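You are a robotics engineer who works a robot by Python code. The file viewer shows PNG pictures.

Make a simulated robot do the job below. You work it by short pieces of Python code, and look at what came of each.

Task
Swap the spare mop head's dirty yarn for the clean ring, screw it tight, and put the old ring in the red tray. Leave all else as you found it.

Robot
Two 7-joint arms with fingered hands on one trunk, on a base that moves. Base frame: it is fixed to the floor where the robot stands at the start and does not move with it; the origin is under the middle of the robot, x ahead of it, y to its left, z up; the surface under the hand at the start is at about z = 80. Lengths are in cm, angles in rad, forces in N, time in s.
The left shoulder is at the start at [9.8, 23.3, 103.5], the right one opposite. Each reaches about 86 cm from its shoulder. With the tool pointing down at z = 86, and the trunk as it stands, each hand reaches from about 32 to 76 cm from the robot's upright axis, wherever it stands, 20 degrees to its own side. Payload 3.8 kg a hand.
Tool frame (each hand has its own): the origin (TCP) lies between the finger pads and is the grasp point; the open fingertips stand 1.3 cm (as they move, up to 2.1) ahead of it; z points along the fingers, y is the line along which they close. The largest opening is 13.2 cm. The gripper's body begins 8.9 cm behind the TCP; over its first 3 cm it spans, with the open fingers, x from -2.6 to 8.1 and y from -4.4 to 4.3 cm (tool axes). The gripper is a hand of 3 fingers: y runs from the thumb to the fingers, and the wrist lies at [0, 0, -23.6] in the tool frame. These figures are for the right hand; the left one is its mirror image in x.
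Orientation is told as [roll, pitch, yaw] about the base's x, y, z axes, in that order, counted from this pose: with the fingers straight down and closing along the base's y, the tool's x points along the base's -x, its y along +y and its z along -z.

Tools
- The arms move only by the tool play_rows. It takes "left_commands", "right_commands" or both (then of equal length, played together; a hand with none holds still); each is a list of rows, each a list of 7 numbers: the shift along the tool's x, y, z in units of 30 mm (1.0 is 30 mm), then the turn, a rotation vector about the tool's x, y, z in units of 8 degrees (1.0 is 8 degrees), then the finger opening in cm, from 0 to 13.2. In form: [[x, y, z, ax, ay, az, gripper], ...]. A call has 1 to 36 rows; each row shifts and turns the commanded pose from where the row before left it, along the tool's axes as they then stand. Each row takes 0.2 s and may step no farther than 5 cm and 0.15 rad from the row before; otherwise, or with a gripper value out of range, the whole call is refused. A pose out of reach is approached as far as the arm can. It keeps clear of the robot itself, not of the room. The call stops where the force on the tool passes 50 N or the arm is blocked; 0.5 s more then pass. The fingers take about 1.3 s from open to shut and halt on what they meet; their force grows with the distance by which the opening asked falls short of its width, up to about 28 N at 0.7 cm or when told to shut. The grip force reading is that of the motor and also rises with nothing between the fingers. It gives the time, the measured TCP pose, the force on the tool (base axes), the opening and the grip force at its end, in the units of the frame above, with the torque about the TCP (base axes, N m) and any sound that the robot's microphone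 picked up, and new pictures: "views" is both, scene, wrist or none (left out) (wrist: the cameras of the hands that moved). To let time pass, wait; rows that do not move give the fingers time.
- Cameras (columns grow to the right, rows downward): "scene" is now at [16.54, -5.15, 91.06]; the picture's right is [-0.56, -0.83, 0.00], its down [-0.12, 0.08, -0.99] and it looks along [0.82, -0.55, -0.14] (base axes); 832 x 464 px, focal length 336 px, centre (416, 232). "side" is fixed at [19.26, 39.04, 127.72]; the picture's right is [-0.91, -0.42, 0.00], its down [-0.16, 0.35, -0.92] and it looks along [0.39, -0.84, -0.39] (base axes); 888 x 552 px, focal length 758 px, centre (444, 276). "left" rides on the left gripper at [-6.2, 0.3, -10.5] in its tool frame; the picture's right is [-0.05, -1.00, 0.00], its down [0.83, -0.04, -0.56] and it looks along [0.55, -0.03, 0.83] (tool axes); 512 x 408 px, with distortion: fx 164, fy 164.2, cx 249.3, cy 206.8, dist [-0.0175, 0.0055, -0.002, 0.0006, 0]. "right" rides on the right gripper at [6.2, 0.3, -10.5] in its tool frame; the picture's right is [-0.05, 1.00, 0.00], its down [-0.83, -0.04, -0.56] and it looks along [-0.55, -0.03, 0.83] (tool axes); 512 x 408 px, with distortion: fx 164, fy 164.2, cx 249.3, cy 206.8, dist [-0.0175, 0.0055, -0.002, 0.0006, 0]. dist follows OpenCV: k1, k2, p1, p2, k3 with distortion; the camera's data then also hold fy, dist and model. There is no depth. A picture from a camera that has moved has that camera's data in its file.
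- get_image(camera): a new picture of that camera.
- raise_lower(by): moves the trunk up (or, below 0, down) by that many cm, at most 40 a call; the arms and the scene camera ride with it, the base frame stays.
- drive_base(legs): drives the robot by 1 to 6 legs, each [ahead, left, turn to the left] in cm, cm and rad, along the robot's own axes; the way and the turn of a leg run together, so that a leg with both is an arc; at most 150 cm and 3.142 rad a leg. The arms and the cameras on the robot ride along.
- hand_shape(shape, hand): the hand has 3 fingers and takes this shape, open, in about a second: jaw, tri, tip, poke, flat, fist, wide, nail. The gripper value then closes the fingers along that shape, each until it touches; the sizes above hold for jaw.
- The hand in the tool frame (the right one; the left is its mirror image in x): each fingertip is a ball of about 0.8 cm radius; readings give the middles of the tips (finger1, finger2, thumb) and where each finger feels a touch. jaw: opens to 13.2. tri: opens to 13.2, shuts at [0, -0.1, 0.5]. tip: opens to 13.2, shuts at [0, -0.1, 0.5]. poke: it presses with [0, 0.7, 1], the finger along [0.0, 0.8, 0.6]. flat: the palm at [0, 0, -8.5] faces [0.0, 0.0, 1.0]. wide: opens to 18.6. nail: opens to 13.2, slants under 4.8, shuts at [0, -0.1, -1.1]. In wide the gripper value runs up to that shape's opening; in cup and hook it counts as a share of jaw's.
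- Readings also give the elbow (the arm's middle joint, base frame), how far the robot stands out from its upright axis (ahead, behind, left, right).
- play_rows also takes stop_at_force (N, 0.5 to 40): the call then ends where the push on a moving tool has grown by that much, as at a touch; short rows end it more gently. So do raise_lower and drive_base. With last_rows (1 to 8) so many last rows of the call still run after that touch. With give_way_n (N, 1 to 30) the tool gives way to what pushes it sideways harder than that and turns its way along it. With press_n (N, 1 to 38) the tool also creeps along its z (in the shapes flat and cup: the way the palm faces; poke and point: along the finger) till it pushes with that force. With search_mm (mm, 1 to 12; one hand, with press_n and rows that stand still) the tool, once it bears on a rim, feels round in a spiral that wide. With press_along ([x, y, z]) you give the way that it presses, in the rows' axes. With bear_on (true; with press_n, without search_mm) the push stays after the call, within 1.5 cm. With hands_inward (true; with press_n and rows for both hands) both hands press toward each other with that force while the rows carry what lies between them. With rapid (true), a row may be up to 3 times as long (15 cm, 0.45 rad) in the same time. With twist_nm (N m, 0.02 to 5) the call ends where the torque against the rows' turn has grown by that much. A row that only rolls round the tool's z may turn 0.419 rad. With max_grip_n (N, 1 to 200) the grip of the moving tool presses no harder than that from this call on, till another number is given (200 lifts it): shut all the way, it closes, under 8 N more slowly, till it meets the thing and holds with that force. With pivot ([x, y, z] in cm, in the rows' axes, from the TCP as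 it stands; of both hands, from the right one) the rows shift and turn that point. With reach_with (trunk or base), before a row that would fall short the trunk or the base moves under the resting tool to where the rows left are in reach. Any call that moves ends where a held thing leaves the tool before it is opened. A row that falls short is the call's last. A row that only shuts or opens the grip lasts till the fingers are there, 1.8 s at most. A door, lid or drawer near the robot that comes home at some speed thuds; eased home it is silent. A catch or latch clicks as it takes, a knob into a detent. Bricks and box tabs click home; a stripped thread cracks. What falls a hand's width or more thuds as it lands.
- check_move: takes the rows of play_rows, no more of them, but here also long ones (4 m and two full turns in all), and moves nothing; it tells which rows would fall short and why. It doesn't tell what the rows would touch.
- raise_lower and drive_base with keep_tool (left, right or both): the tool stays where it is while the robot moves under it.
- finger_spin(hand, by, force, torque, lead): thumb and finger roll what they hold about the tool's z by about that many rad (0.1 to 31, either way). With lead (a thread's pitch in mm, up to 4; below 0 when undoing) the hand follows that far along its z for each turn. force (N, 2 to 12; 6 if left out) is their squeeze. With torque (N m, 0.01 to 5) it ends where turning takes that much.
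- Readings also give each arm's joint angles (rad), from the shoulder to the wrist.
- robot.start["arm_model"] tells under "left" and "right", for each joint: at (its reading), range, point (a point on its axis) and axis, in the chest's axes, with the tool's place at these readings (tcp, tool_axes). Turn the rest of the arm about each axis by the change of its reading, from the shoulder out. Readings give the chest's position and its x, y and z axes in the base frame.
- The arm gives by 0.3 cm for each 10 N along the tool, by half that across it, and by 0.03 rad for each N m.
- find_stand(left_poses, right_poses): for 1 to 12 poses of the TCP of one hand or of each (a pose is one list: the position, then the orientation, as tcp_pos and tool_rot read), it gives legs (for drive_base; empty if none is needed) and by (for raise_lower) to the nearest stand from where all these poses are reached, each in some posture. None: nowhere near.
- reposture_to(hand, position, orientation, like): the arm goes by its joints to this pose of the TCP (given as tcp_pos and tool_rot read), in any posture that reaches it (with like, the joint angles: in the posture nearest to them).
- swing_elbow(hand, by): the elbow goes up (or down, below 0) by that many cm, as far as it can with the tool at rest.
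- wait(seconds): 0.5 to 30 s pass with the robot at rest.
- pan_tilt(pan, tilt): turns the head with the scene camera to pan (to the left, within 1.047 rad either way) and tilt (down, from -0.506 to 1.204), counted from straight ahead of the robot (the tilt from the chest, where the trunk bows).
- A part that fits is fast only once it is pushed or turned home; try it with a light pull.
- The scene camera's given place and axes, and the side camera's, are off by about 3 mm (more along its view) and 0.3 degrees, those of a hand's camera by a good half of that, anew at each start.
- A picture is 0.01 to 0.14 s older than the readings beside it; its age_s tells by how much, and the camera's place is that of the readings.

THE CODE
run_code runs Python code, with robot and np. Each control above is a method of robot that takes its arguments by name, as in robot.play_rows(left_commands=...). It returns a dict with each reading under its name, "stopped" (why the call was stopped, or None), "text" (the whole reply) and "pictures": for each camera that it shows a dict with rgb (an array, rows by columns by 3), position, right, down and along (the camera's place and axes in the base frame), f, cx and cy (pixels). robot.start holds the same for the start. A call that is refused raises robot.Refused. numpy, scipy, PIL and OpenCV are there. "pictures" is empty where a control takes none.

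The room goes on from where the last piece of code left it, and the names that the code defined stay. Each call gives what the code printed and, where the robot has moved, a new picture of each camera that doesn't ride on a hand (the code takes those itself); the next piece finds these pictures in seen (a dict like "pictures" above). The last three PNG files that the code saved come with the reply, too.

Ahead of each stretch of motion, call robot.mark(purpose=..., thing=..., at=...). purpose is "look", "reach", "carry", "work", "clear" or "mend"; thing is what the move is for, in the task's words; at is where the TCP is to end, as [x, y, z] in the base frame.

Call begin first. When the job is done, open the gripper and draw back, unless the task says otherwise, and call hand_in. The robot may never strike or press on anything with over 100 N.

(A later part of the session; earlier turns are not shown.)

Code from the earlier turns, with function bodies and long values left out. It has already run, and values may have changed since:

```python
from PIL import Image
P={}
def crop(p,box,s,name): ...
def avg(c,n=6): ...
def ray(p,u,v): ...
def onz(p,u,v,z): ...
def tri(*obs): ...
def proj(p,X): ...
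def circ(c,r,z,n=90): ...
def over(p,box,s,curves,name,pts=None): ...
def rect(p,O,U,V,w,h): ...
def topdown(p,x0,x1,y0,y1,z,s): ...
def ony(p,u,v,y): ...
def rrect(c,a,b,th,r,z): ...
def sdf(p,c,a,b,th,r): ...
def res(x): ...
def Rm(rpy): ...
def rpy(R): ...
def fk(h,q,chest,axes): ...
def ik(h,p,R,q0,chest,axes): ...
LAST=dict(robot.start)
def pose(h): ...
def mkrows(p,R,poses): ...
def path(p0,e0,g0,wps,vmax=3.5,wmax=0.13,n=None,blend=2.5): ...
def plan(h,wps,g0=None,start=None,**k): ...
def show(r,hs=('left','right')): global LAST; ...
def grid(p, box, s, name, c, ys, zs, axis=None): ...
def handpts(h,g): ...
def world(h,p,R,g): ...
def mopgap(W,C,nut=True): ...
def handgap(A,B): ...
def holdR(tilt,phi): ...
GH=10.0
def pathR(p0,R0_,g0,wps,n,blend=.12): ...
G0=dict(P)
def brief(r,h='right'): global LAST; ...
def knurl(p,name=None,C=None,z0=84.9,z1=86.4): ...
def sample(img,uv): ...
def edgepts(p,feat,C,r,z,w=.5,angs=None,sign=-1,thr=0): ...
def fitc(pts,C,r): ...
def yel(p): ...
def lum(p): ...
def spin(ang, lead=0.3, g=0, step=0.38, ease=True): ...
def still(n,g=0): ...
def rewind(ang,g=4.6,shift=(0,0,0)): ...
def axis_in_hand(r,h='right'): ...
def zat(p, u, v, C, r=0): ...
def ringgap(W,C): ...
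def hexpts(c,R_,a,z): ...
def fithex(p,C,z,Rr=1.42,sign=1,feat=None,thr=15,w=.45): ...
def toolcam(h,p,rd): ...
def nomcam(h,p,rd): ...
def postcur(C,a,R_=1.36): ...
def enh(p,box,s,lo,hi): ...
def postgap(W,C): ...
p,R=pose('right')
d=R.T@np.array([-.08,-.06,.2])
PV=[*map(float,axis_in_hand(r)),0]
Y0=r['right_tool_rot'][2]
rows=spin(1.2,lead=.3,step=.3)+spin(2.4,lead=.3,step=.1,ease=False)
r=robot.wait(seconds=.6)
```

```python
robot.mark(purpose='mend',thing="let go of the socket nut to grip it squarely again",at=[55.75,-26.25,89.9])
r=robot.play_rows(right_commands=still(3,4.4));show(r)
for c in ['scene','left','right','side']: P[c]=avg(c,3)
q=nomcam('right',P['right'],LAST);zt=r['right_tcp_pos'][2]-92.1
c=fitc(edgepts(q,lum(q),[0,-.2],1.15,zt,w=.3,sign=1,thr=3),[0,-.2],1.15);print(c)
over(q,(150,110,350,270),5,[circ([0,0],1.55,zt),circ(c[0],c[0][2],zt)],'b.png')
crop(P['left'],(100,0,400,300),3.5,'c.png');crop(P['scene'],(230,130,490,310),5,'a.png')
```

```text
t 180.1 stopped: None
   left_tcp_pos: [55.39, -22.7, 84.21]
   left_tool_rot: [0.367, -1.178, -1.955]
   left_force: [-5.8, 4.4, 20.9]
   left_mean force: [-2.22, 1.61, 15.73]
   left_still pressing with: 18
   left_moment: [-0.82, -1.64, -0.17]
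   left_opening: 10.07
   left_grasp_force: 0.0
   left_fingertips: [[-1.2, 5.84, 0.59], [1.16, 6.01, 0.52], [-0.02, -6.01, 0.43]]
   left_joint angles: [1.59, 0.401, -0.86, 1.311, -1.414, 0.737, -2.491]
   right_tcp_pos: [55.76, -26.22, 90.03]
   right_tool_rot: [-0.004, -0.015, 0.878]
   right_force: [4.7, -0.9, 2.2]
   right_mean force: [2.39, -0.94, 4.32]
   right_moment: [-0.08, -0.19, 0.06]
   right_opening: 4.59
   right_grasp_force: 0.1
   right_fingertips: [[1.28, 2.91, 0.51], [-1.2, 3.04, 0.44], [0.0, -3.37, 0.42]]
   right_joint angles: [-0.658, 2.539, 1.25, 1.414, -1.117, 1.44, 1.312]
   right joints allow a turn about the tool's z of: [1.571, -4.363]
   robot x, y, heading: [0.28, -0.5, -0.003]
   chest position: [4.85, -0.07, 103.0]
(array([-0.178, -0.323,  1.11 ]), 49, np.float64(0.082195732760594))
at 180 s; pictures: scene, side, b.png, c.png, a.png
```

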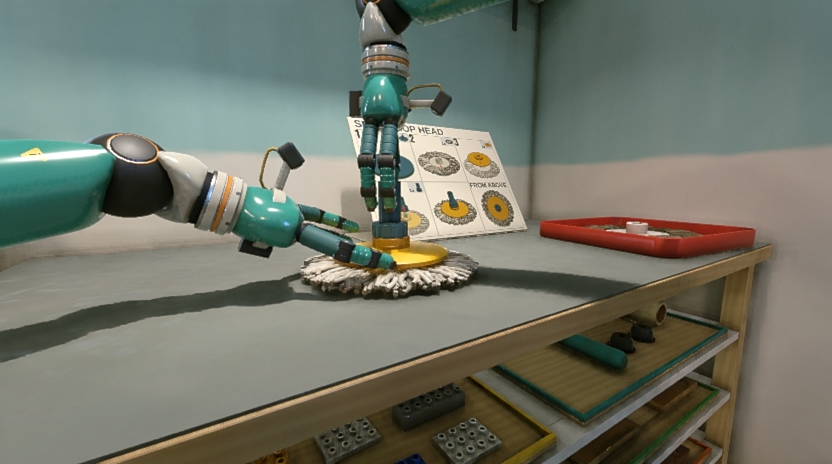

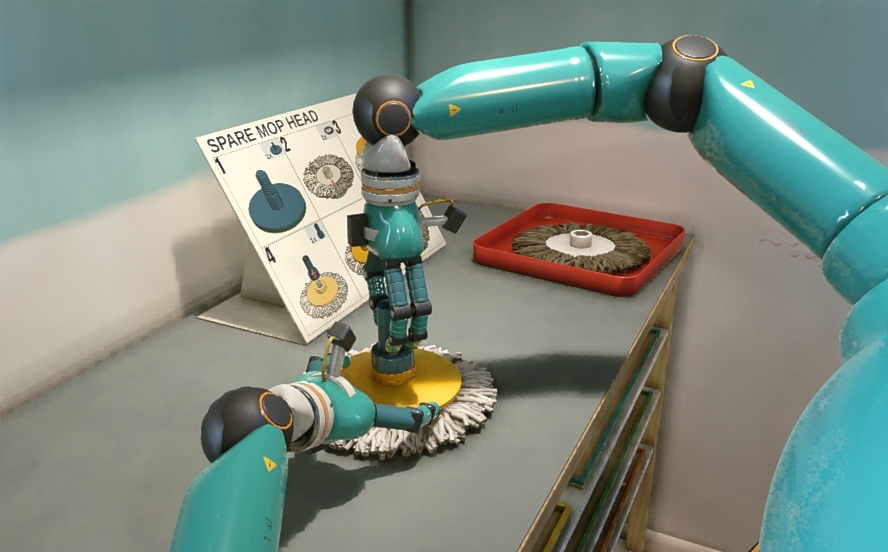

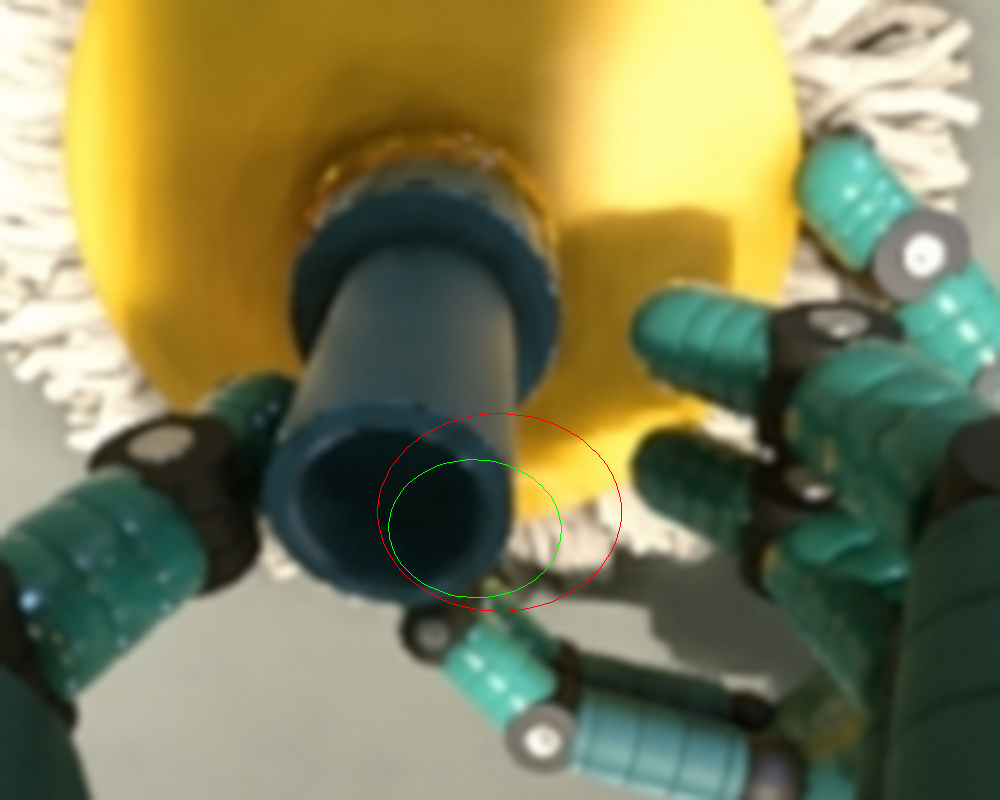

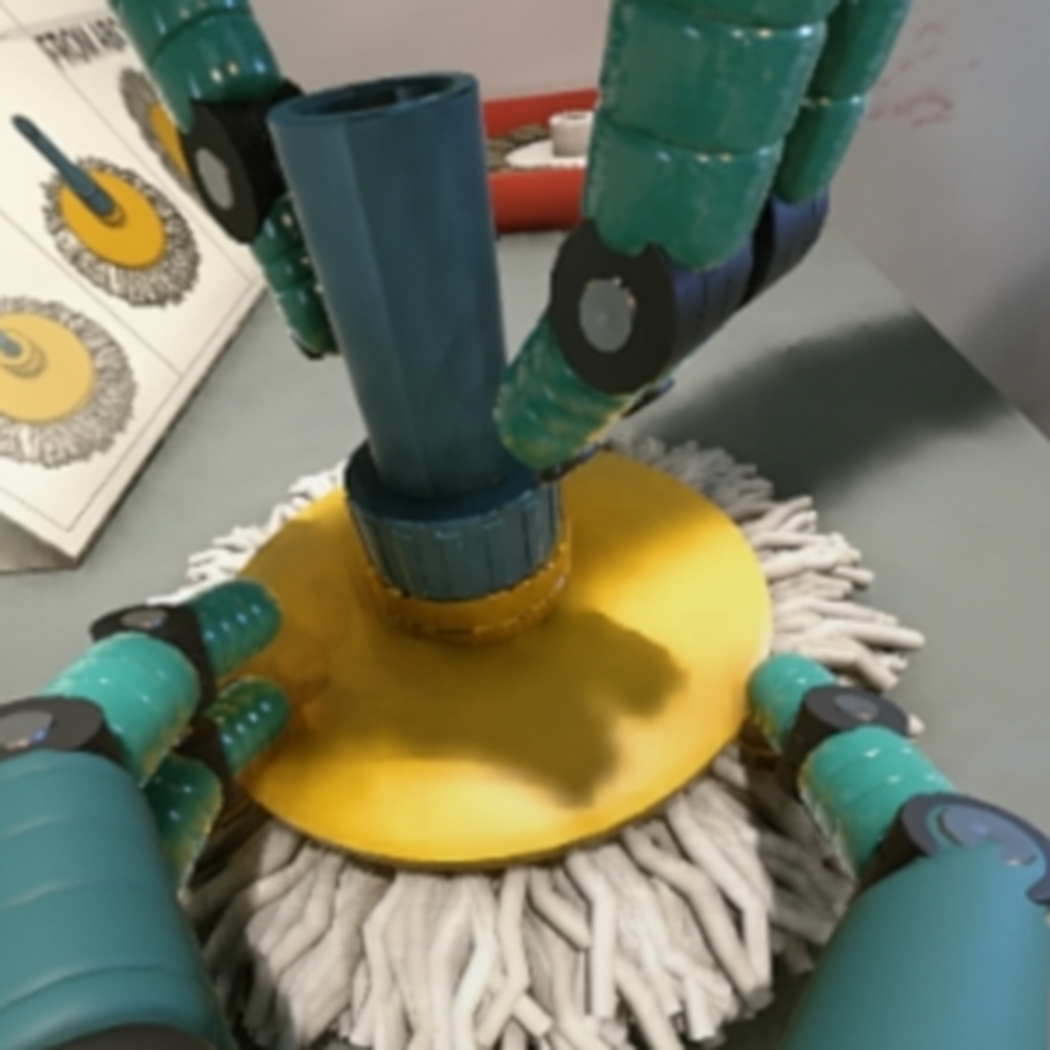

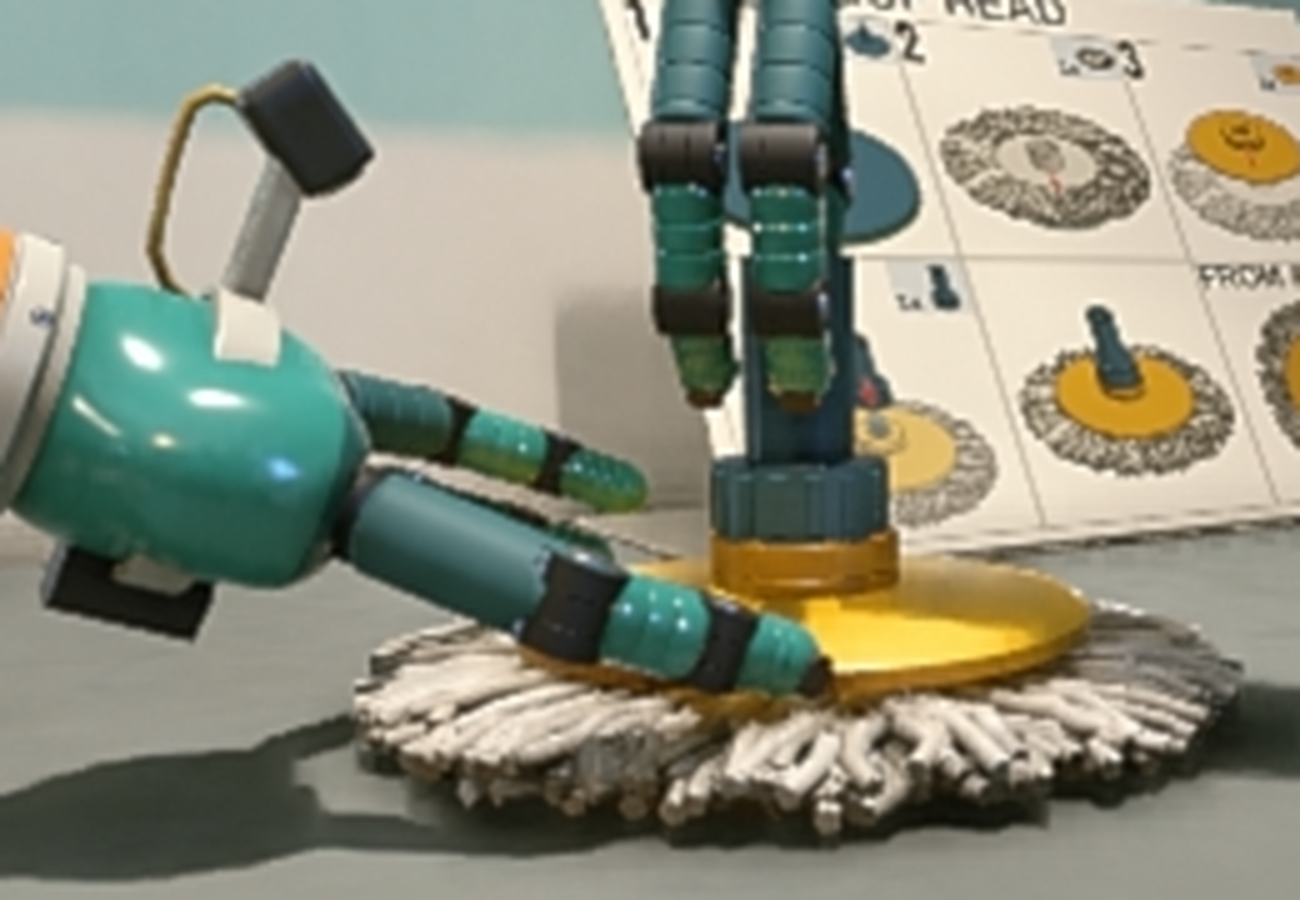

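```python
ims=[]
for k in range(4):
    g=robot.get_image(camera='scene');print(g['text'][:300],g['taken'],g['pictures']['scene']['age_s'])
    ims.append(g['pictures']['scene']['rgb'][165:310,280:490])
Image.fromarray(np.vstack([np.hstack(ims[:2]),np.hstack(ims[2:])])).resize((1260,870),Image.LANCZOS).save('a.png')
crop(robot.get_image(camera='side')['pictures']['side'],(280,290,510,480),5,'b.png')
```

```text
taken  0.044
taken  0.044
taken  0.044
taken  0.044
at 180 s; pictures: a.png, b.png
```

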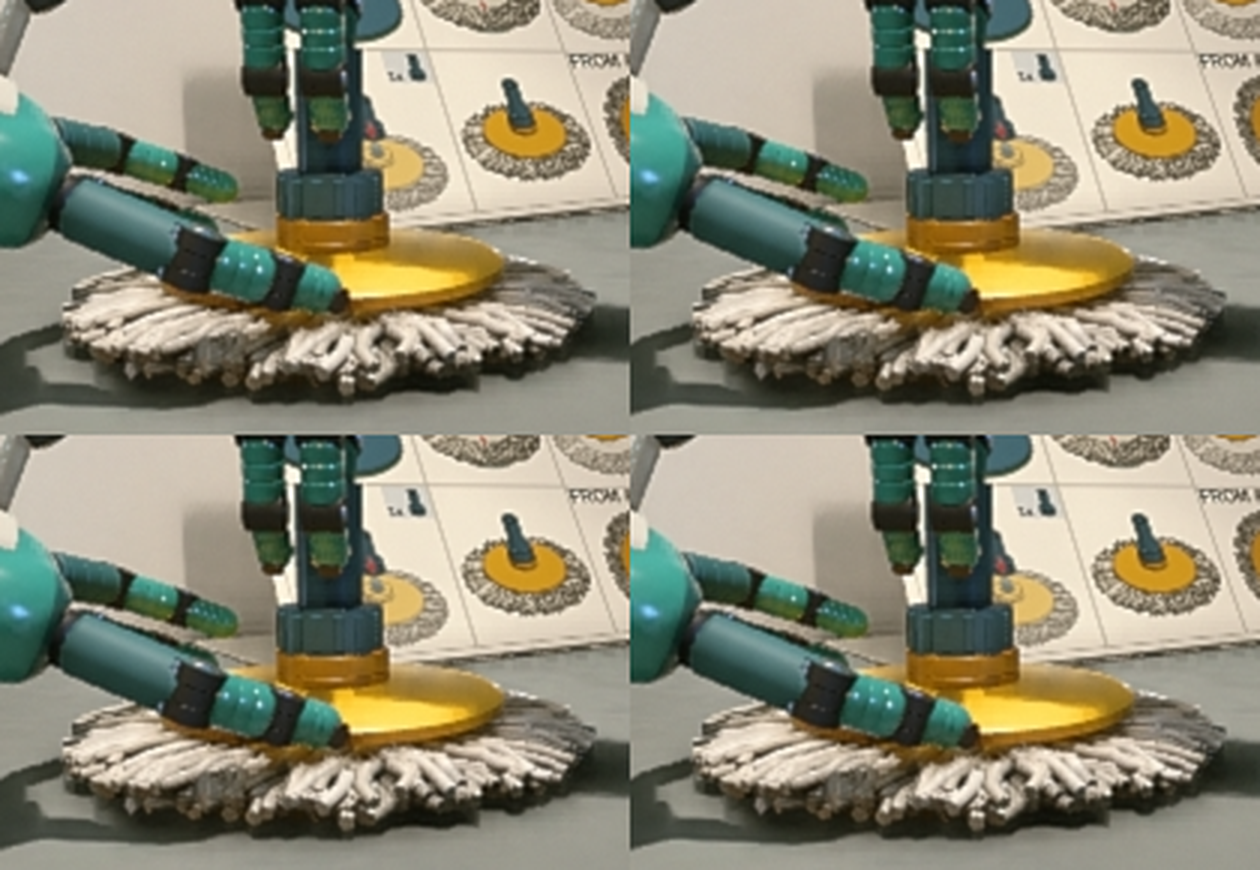

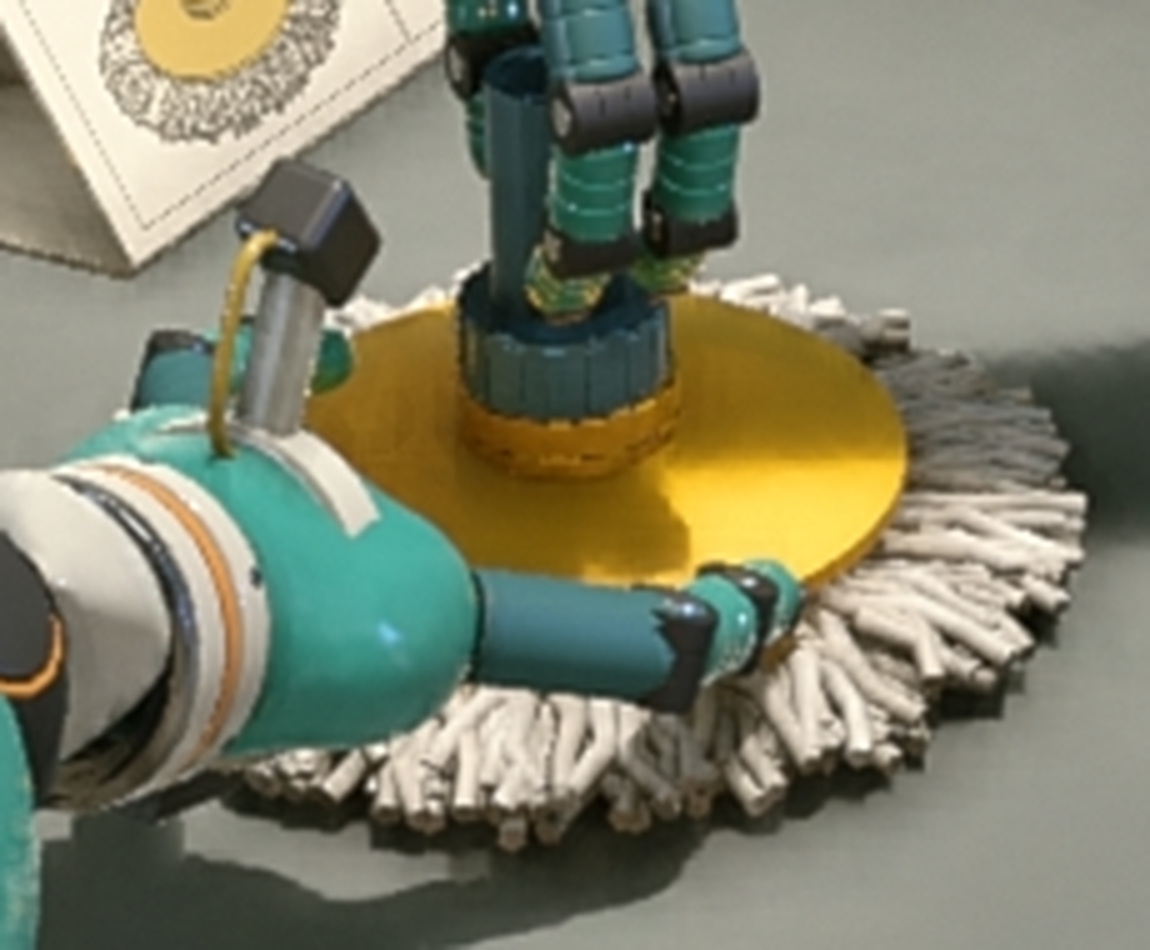

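```python
r=robot.wait(seconds=.5);show(r)
for c in ['scene','left','right','side']: P[c]=robot.get_image(camera=c)['pictures'][c]
crop(P['left'],(100,0,400,300),3.5,'c.png');crop(P['scene'],(230,130,490,310),5,'a.png');crop(P['right'],(100,60,400,300),3.5,'b.png')
```

```text
t 180.7 stopped: None
   left_tcp_pos: [55.45, -22.6, 84.22]
   left_tool_rot: [0.371, -1.173, -1.959]
   left_force: [-4.0, 1.8, 18.5]
   left_mean force: [-3.33, 1.42, 17.25]
   left_still pressing with: 18
   left_moment: [-0.36, -1.19, -0.18]
   left_opening: 10.11
   left_grasp_force: 0.0
   left_fingertips: [[-1.2, 5.84, 0.59], [1.16, 6.01, 0.52], [-0.02, -6.01, 0.43]]
   left_touch: [-, -, [0.57, -6.63, 1.22]]
   left_joint angles: [1.59, 0.405, -0.86, 1.314, -1.417, 0.735, -2.489]
   right_tcp_pos: [55.96, -26.15, 90.02]
   right_tool_rot: [-0.006, -0.015, 0.878]
   right_force: [3.1, -0.8, 3.4]
   right_mean force: [2.73, -1.24, 2.17]
   right_moment: [-0.03, -0.07, 0.01]
   right_opening: 4.65
   right_grasp_force: 0.2
   right_fingertips: [[1.28, 2.91, 0.51], [-1.2, 3.04, 0.44], [0.0, -3.37, 0.42]]
   right_joint angles: [-0.656, 2.539, 1.25, 1.415, -1.117, 1.44, 1.314]
   robot x, y, heading: [0.28, -0.5, -0.003]
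   chest position: [4.84, -0.07, 103.0]
at 181 s; pictures: scene, side, c.png, a.png, b.png
```

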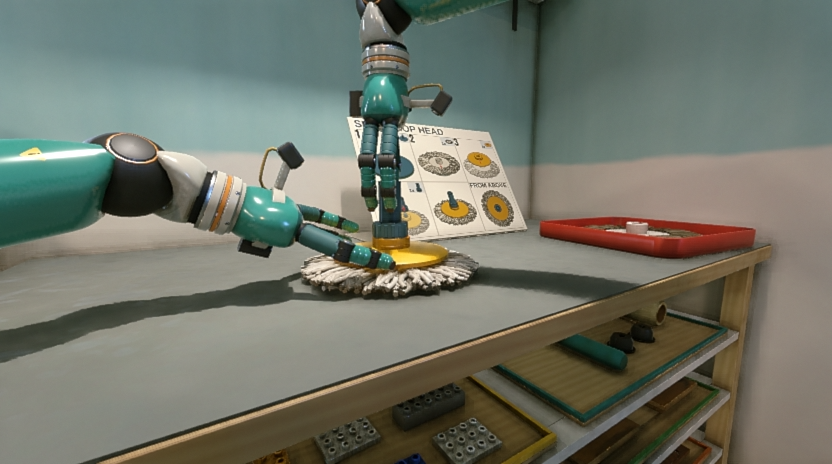

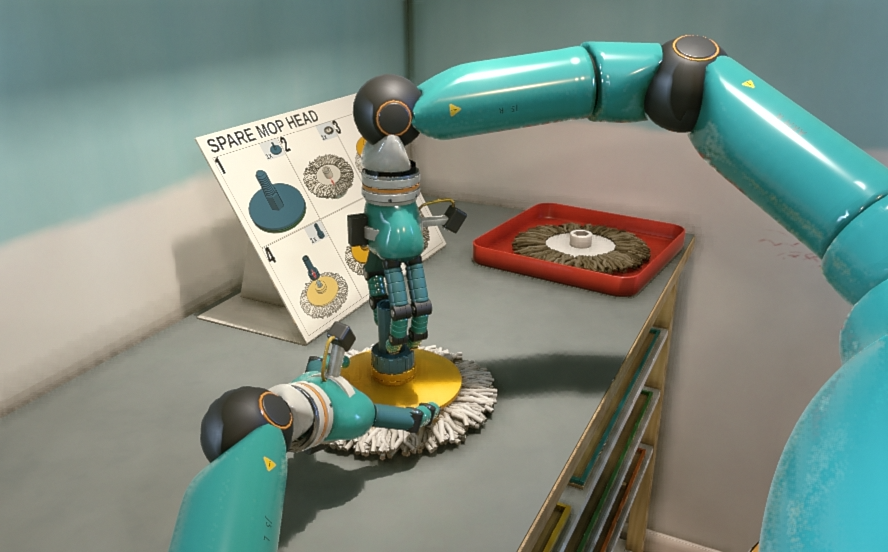

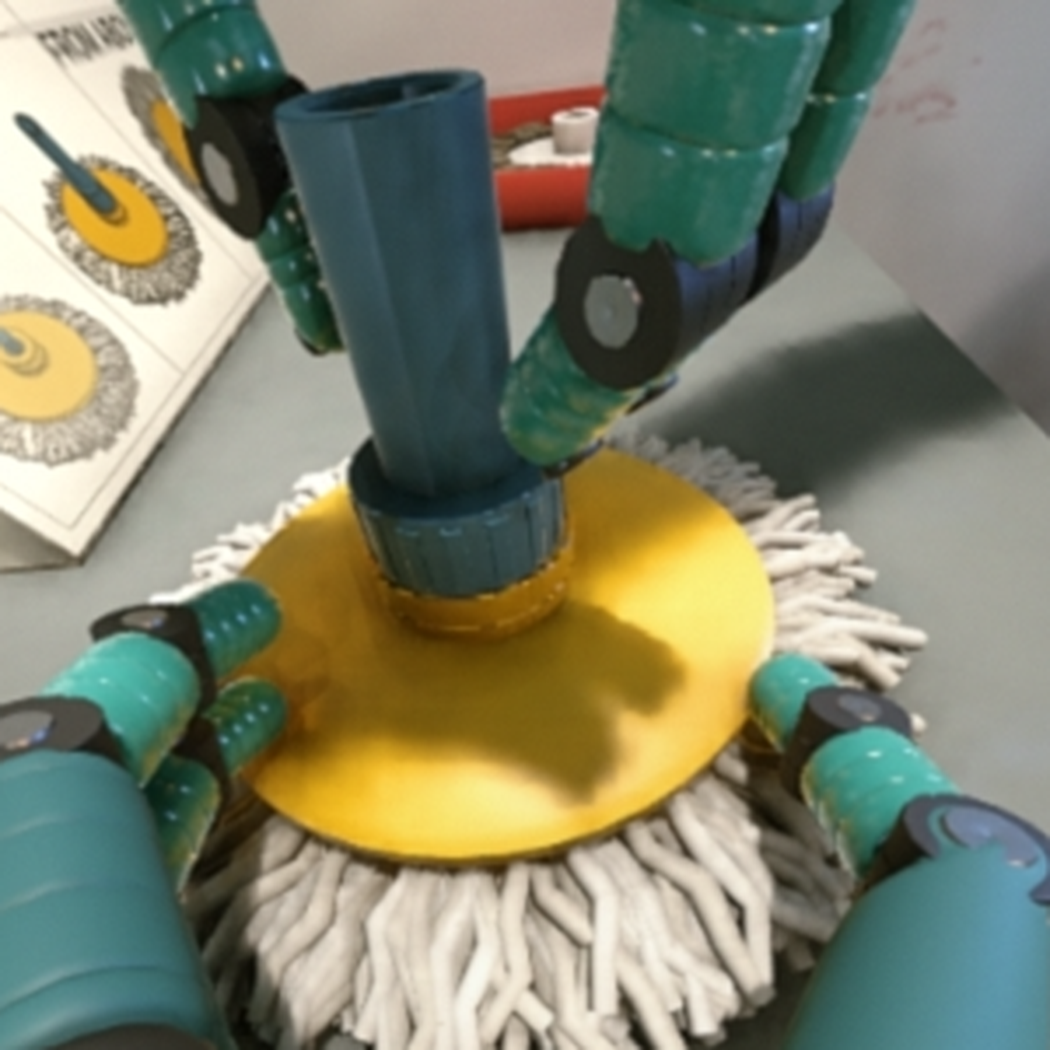

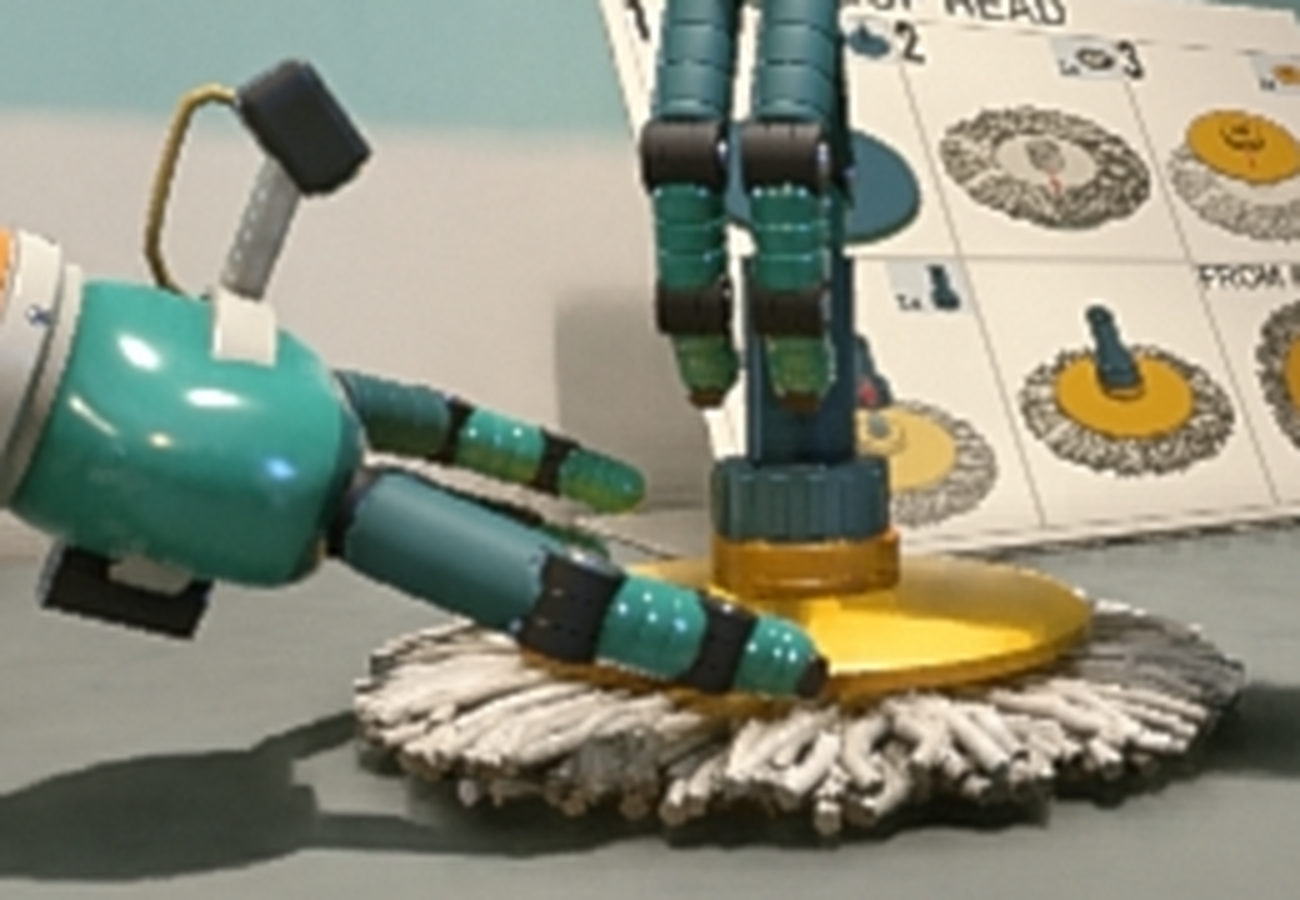

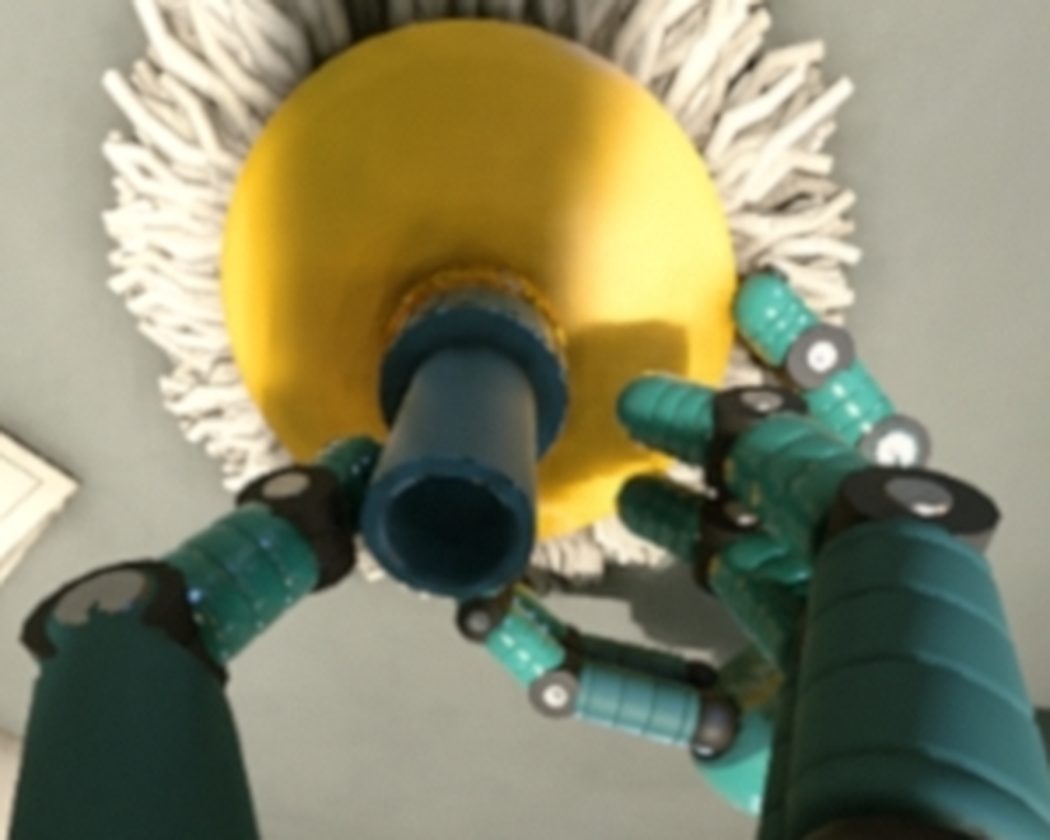

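```python
robot.mark(purpose='mend',thing="take the left hand off the disc's rim and free the mop head",at=[56.6,-23.6,85.8])
p0,Rl=pose('left')
PS=pathR(p0,Rl,GH,[(p0+[0,0,1.6],Rl,GH,.5),(np.array([56.5,-23.4,86.3]),Rl,9.2,1)],6,blend=.15)
ll=mkrows(p0,Rl,PS)
w=np.array([0,0,.6,1,.7,.3]);w/=w.sum()
rr=[[.2*k/3,-1.3*k/3,0,0,0,0,4.8] for k in w]
r=robot.play_rows(left_commands=ll,right_commands=rr);show(r)
for c in ['scene','left','right','side']: P[c]=robot.get_image(camera=c)['pictures'][c]
crop(P['left'],(100,0,400,300),3.5,'c.png');crop(P['scene'],(230,130,490,310),5,'a.png');crop(P['right'],(100,60,400,300),3.5,'b.png')
```

```text
t 183.0 stopped: None
   left_tcp_pos: [56.72, -23.33, 84.98]
   left_tool_rot: [0.254, -1.176, -1.844]
   left_force: [0.6, 0.4, 0.6]
   left_moment: [0.0, -0.01, 0.0]
   left_opening: 9.19
   left_grasp_force: 0.1
   left_fingertips: [[-1.21, 5.33, 0.47], [1.19, 5.37, 0.48], [0.0, -5.53, 0.34]]
   left_joint angles: [1.639, 0.372, -0.85, 1.229, -1.388, 0.777, -2.478]
   right_tcp_pos: [56.57, -27.28, 89.17]
   right_tool_rot: [-0.001, -0.006, 0.887]
   right_force: [0.4, 0.2, 0.7]
   right_moment: [-0.01, -0.02, 0.02]
   right_opening: 4.78
   right_grasp_force: 0.0
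   right_fingertips: [[1.23, 3.17, 0.51], [-1.22, 3.16, 0.51], [0.0, -3.37, 0.42]]
   right_joint angles: [-0.672, 2.548, 1.237, 1.379, -1.117, 1.436, 1.269]
   left joints allow a turn about the tool's z of: [0.524, -6.283]
   right joints allow a turn about the tool's z of: [1.745, -4.189]
   robot x, y, heading: [0.28, -0.5, -0.003]
   chest position: [4.9, -0.16, 103.04]
at 183 s; pictures: scene, side, c.png, a.png, b.png
```

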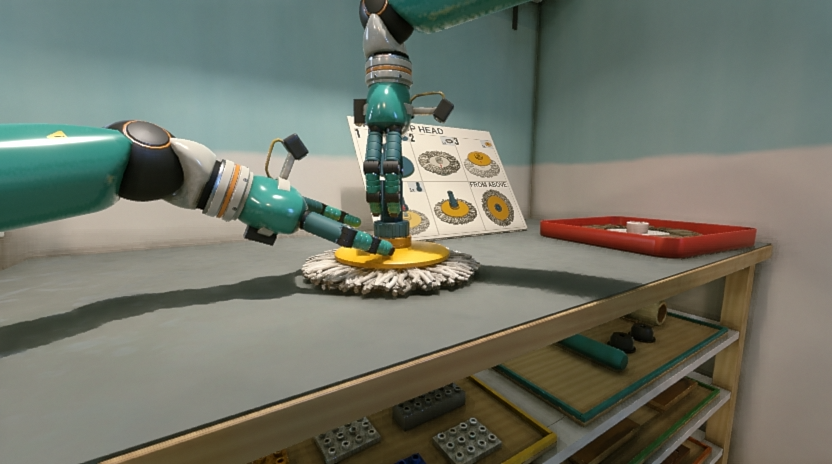

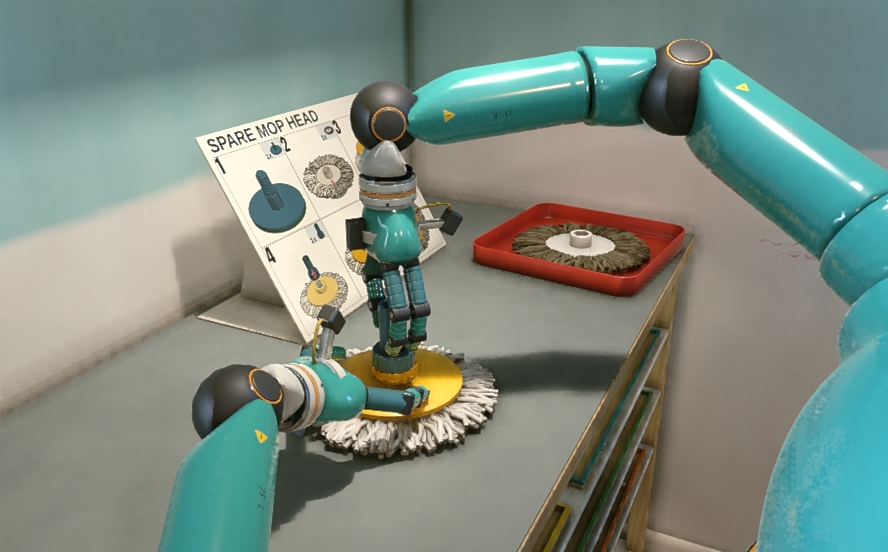

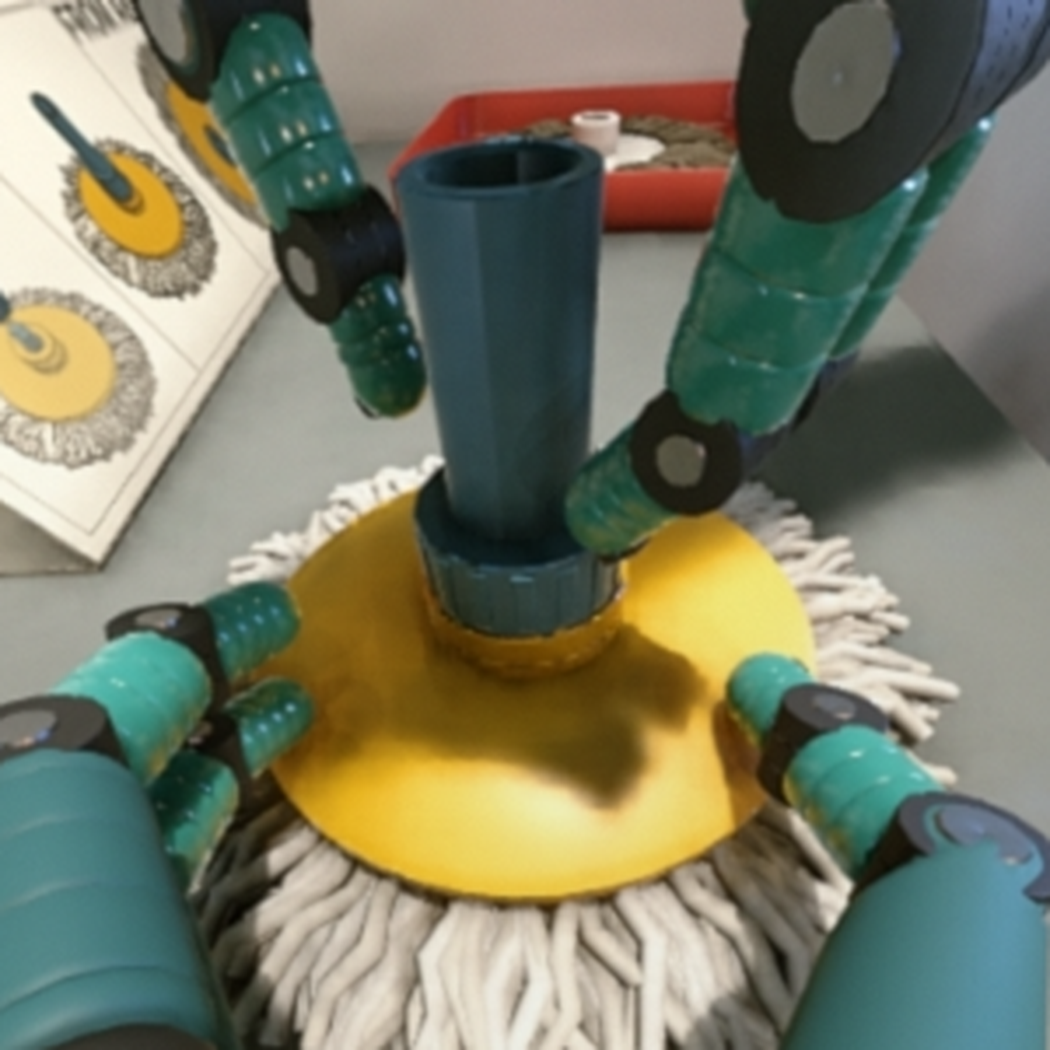

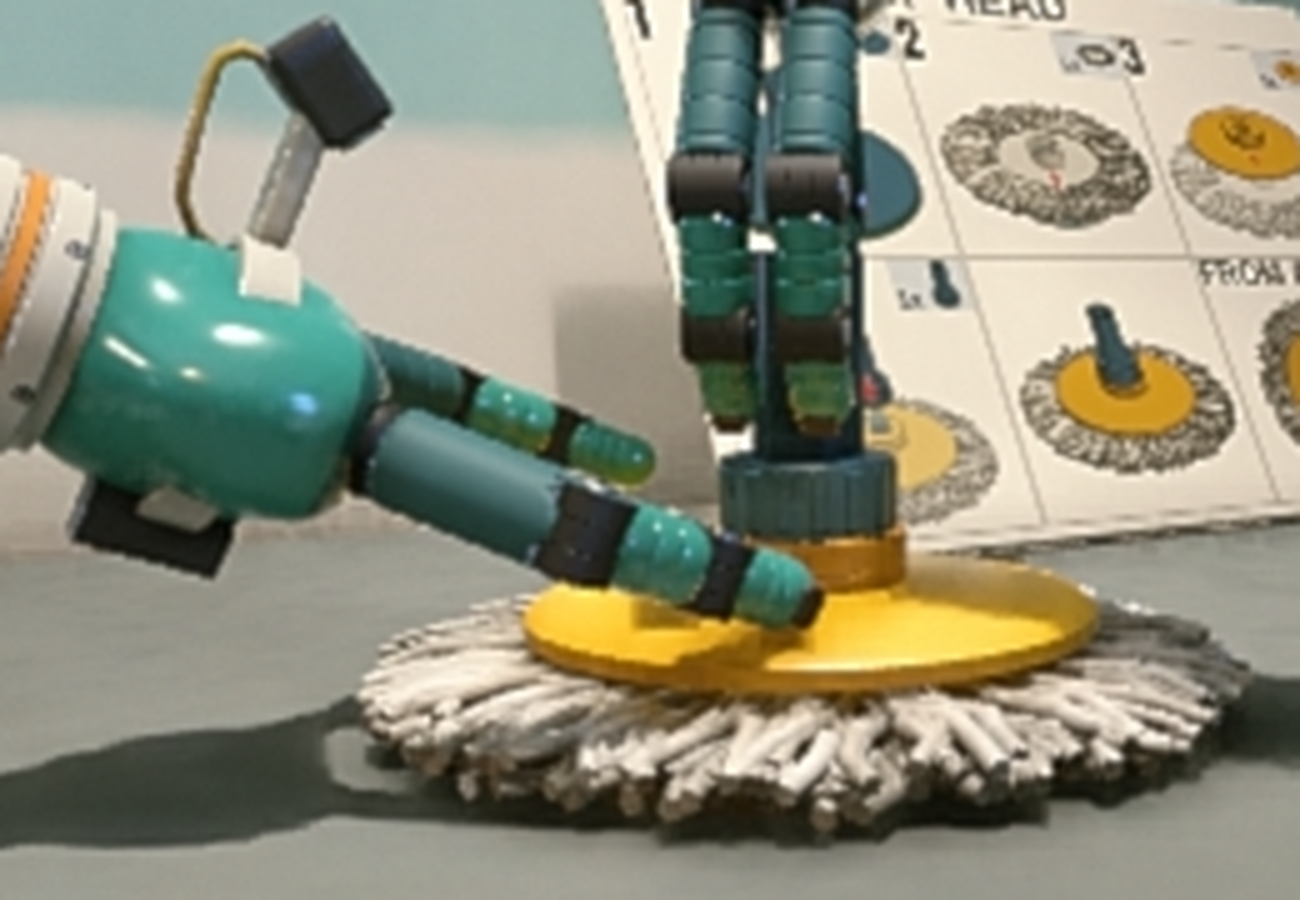

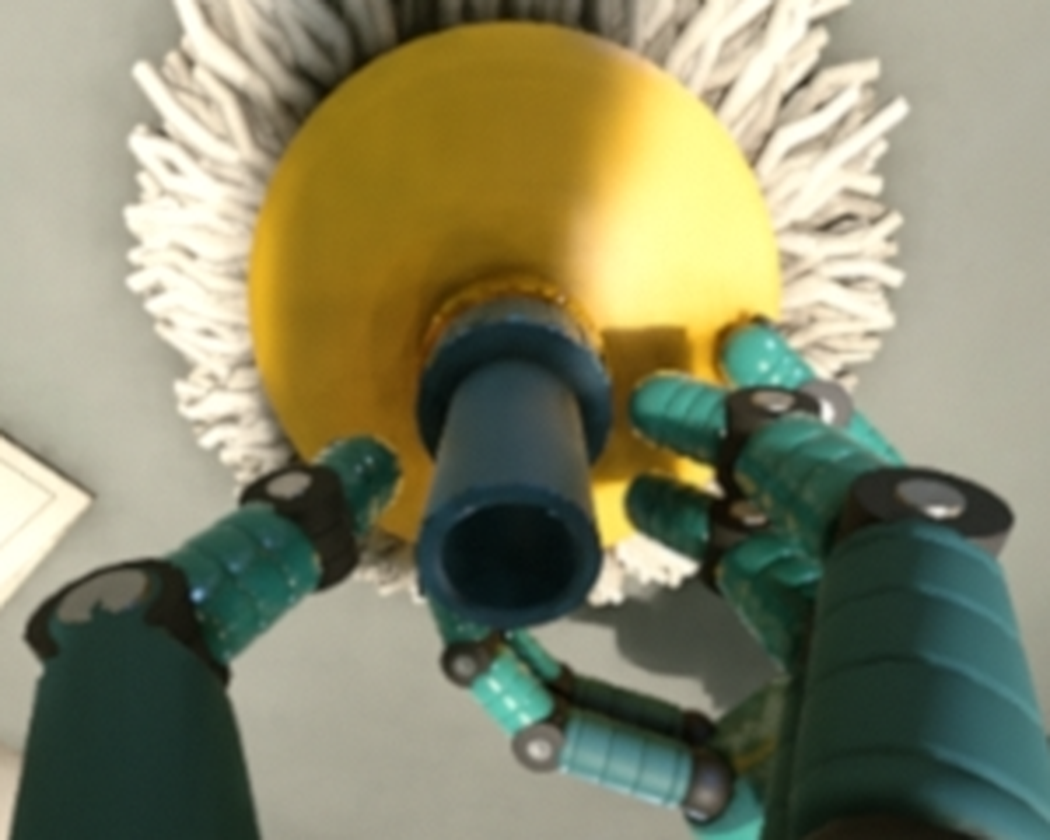

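```python
A0={c:avg(c,4) for c in ['left','right','scene']}
r=robot.wait(seconds=1.0);brief(r)
for c in ['scene','left','right','side']: P[c]=avg(c,4)
for c in A0: 
    d=np.abs(A0[c]['rgb'].astype(float)-P[c]['rgb']).mean(2);print(c,d.mean(),np.percentile(d,99.5))
q=nomcam('right',P['right'],LAST);zt=r['right_tcp_pos'][2]-92.15
c=fitc(edgepts(q,lum(q),[0,-.25],1.15,zt,w=.3,sign=1,thr=3),[0,-.25],1.15);print('bore',c)
cd=fitc(edgepts(q,yel(q),[0,-.2],8.2,r['right_tcp_pos'][2]-82.5,w=.7,thr=15),[0,-.2],8.2);print('disc',cd)
q0=nomcam('right',G0['right'],{'right_tcp_pos':[56.2,-26.55,88.57],'right_tool_rot':[.009,.003,-.651]})
print('start: bore',fitc(edgepts(q0,lum(q0),[.2,0],1.15,88.57-92.15,w=.3,sign=1,thr=3),[.2,0],1.15),'disc',fitc(edgepts(q0,yel(q0),[.2,0],8.2,88.57-82.5,w=.7,thr=15),[.2,0],8.2))
p,R=pose('right');M=(p+R@np.r_[c[0][:2]+[0,.11],0])[:2];print(M)
cur=[circ(M,1.55,92.15),circ(M,2.47,86.55),circ(M,2.55,84.67),circ(M,8.1,82.45)]
over(P['scene'],(325,160,460,285),9,cur,'a.png');over(P['left'],(150,20,350,270),4.5,cur,'c.png')
M0=np.array([56.05,-26.42]);cur0=[circ(M0,1.55,92.15),circ(M0,2.47,86.55),circ(M0,2.55,84.67),circ(M0,8.1,82.45)]
over(G0['left'],(150,20,350,270),4.5,cur0,'b.png')
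```

```text
184.0 None pos [56.57, -27.29, 89.16] rot [-0.002, -0.006, 0.887] F [-1.1, -0.6, 0.4] [0.01, 0.05, -0.02] M [0.01, -0.02, 0.0] open 4.78 grip 0.1 | other F [-0.2, -0.3, 0.1] M [-0.02, 0.02, 0.02] {}
    tips [[1.23, 3.17, 0.51], [-1.22, 3.16, 0.51], [0.0, -3.37, 0.42]] touch None
left 1.5114602481617647 14.333333333333334
right 0.9083116319444445 8.666666666666666
scene 0.6720019272214854 9.0
bore (array([ 0.249, -0.208,  1.147]), 70, np.float64(0.017668819608021247))
disc (array([ 0.382, -0.298,  8.043]), 53, np.float64(0.06455414622191569))
start: bore (array([ 0.304, -0.04 ,  1.178]), 70, np.float64(0.02144146064525776)) disc (array([ 0.079, -0.266,  8.161]), 40, np.float64(0.03358238771465594))
[ 56.489 -27.545]
at 184 s; pictures: scene, side, a.png, c.png, b.png
```

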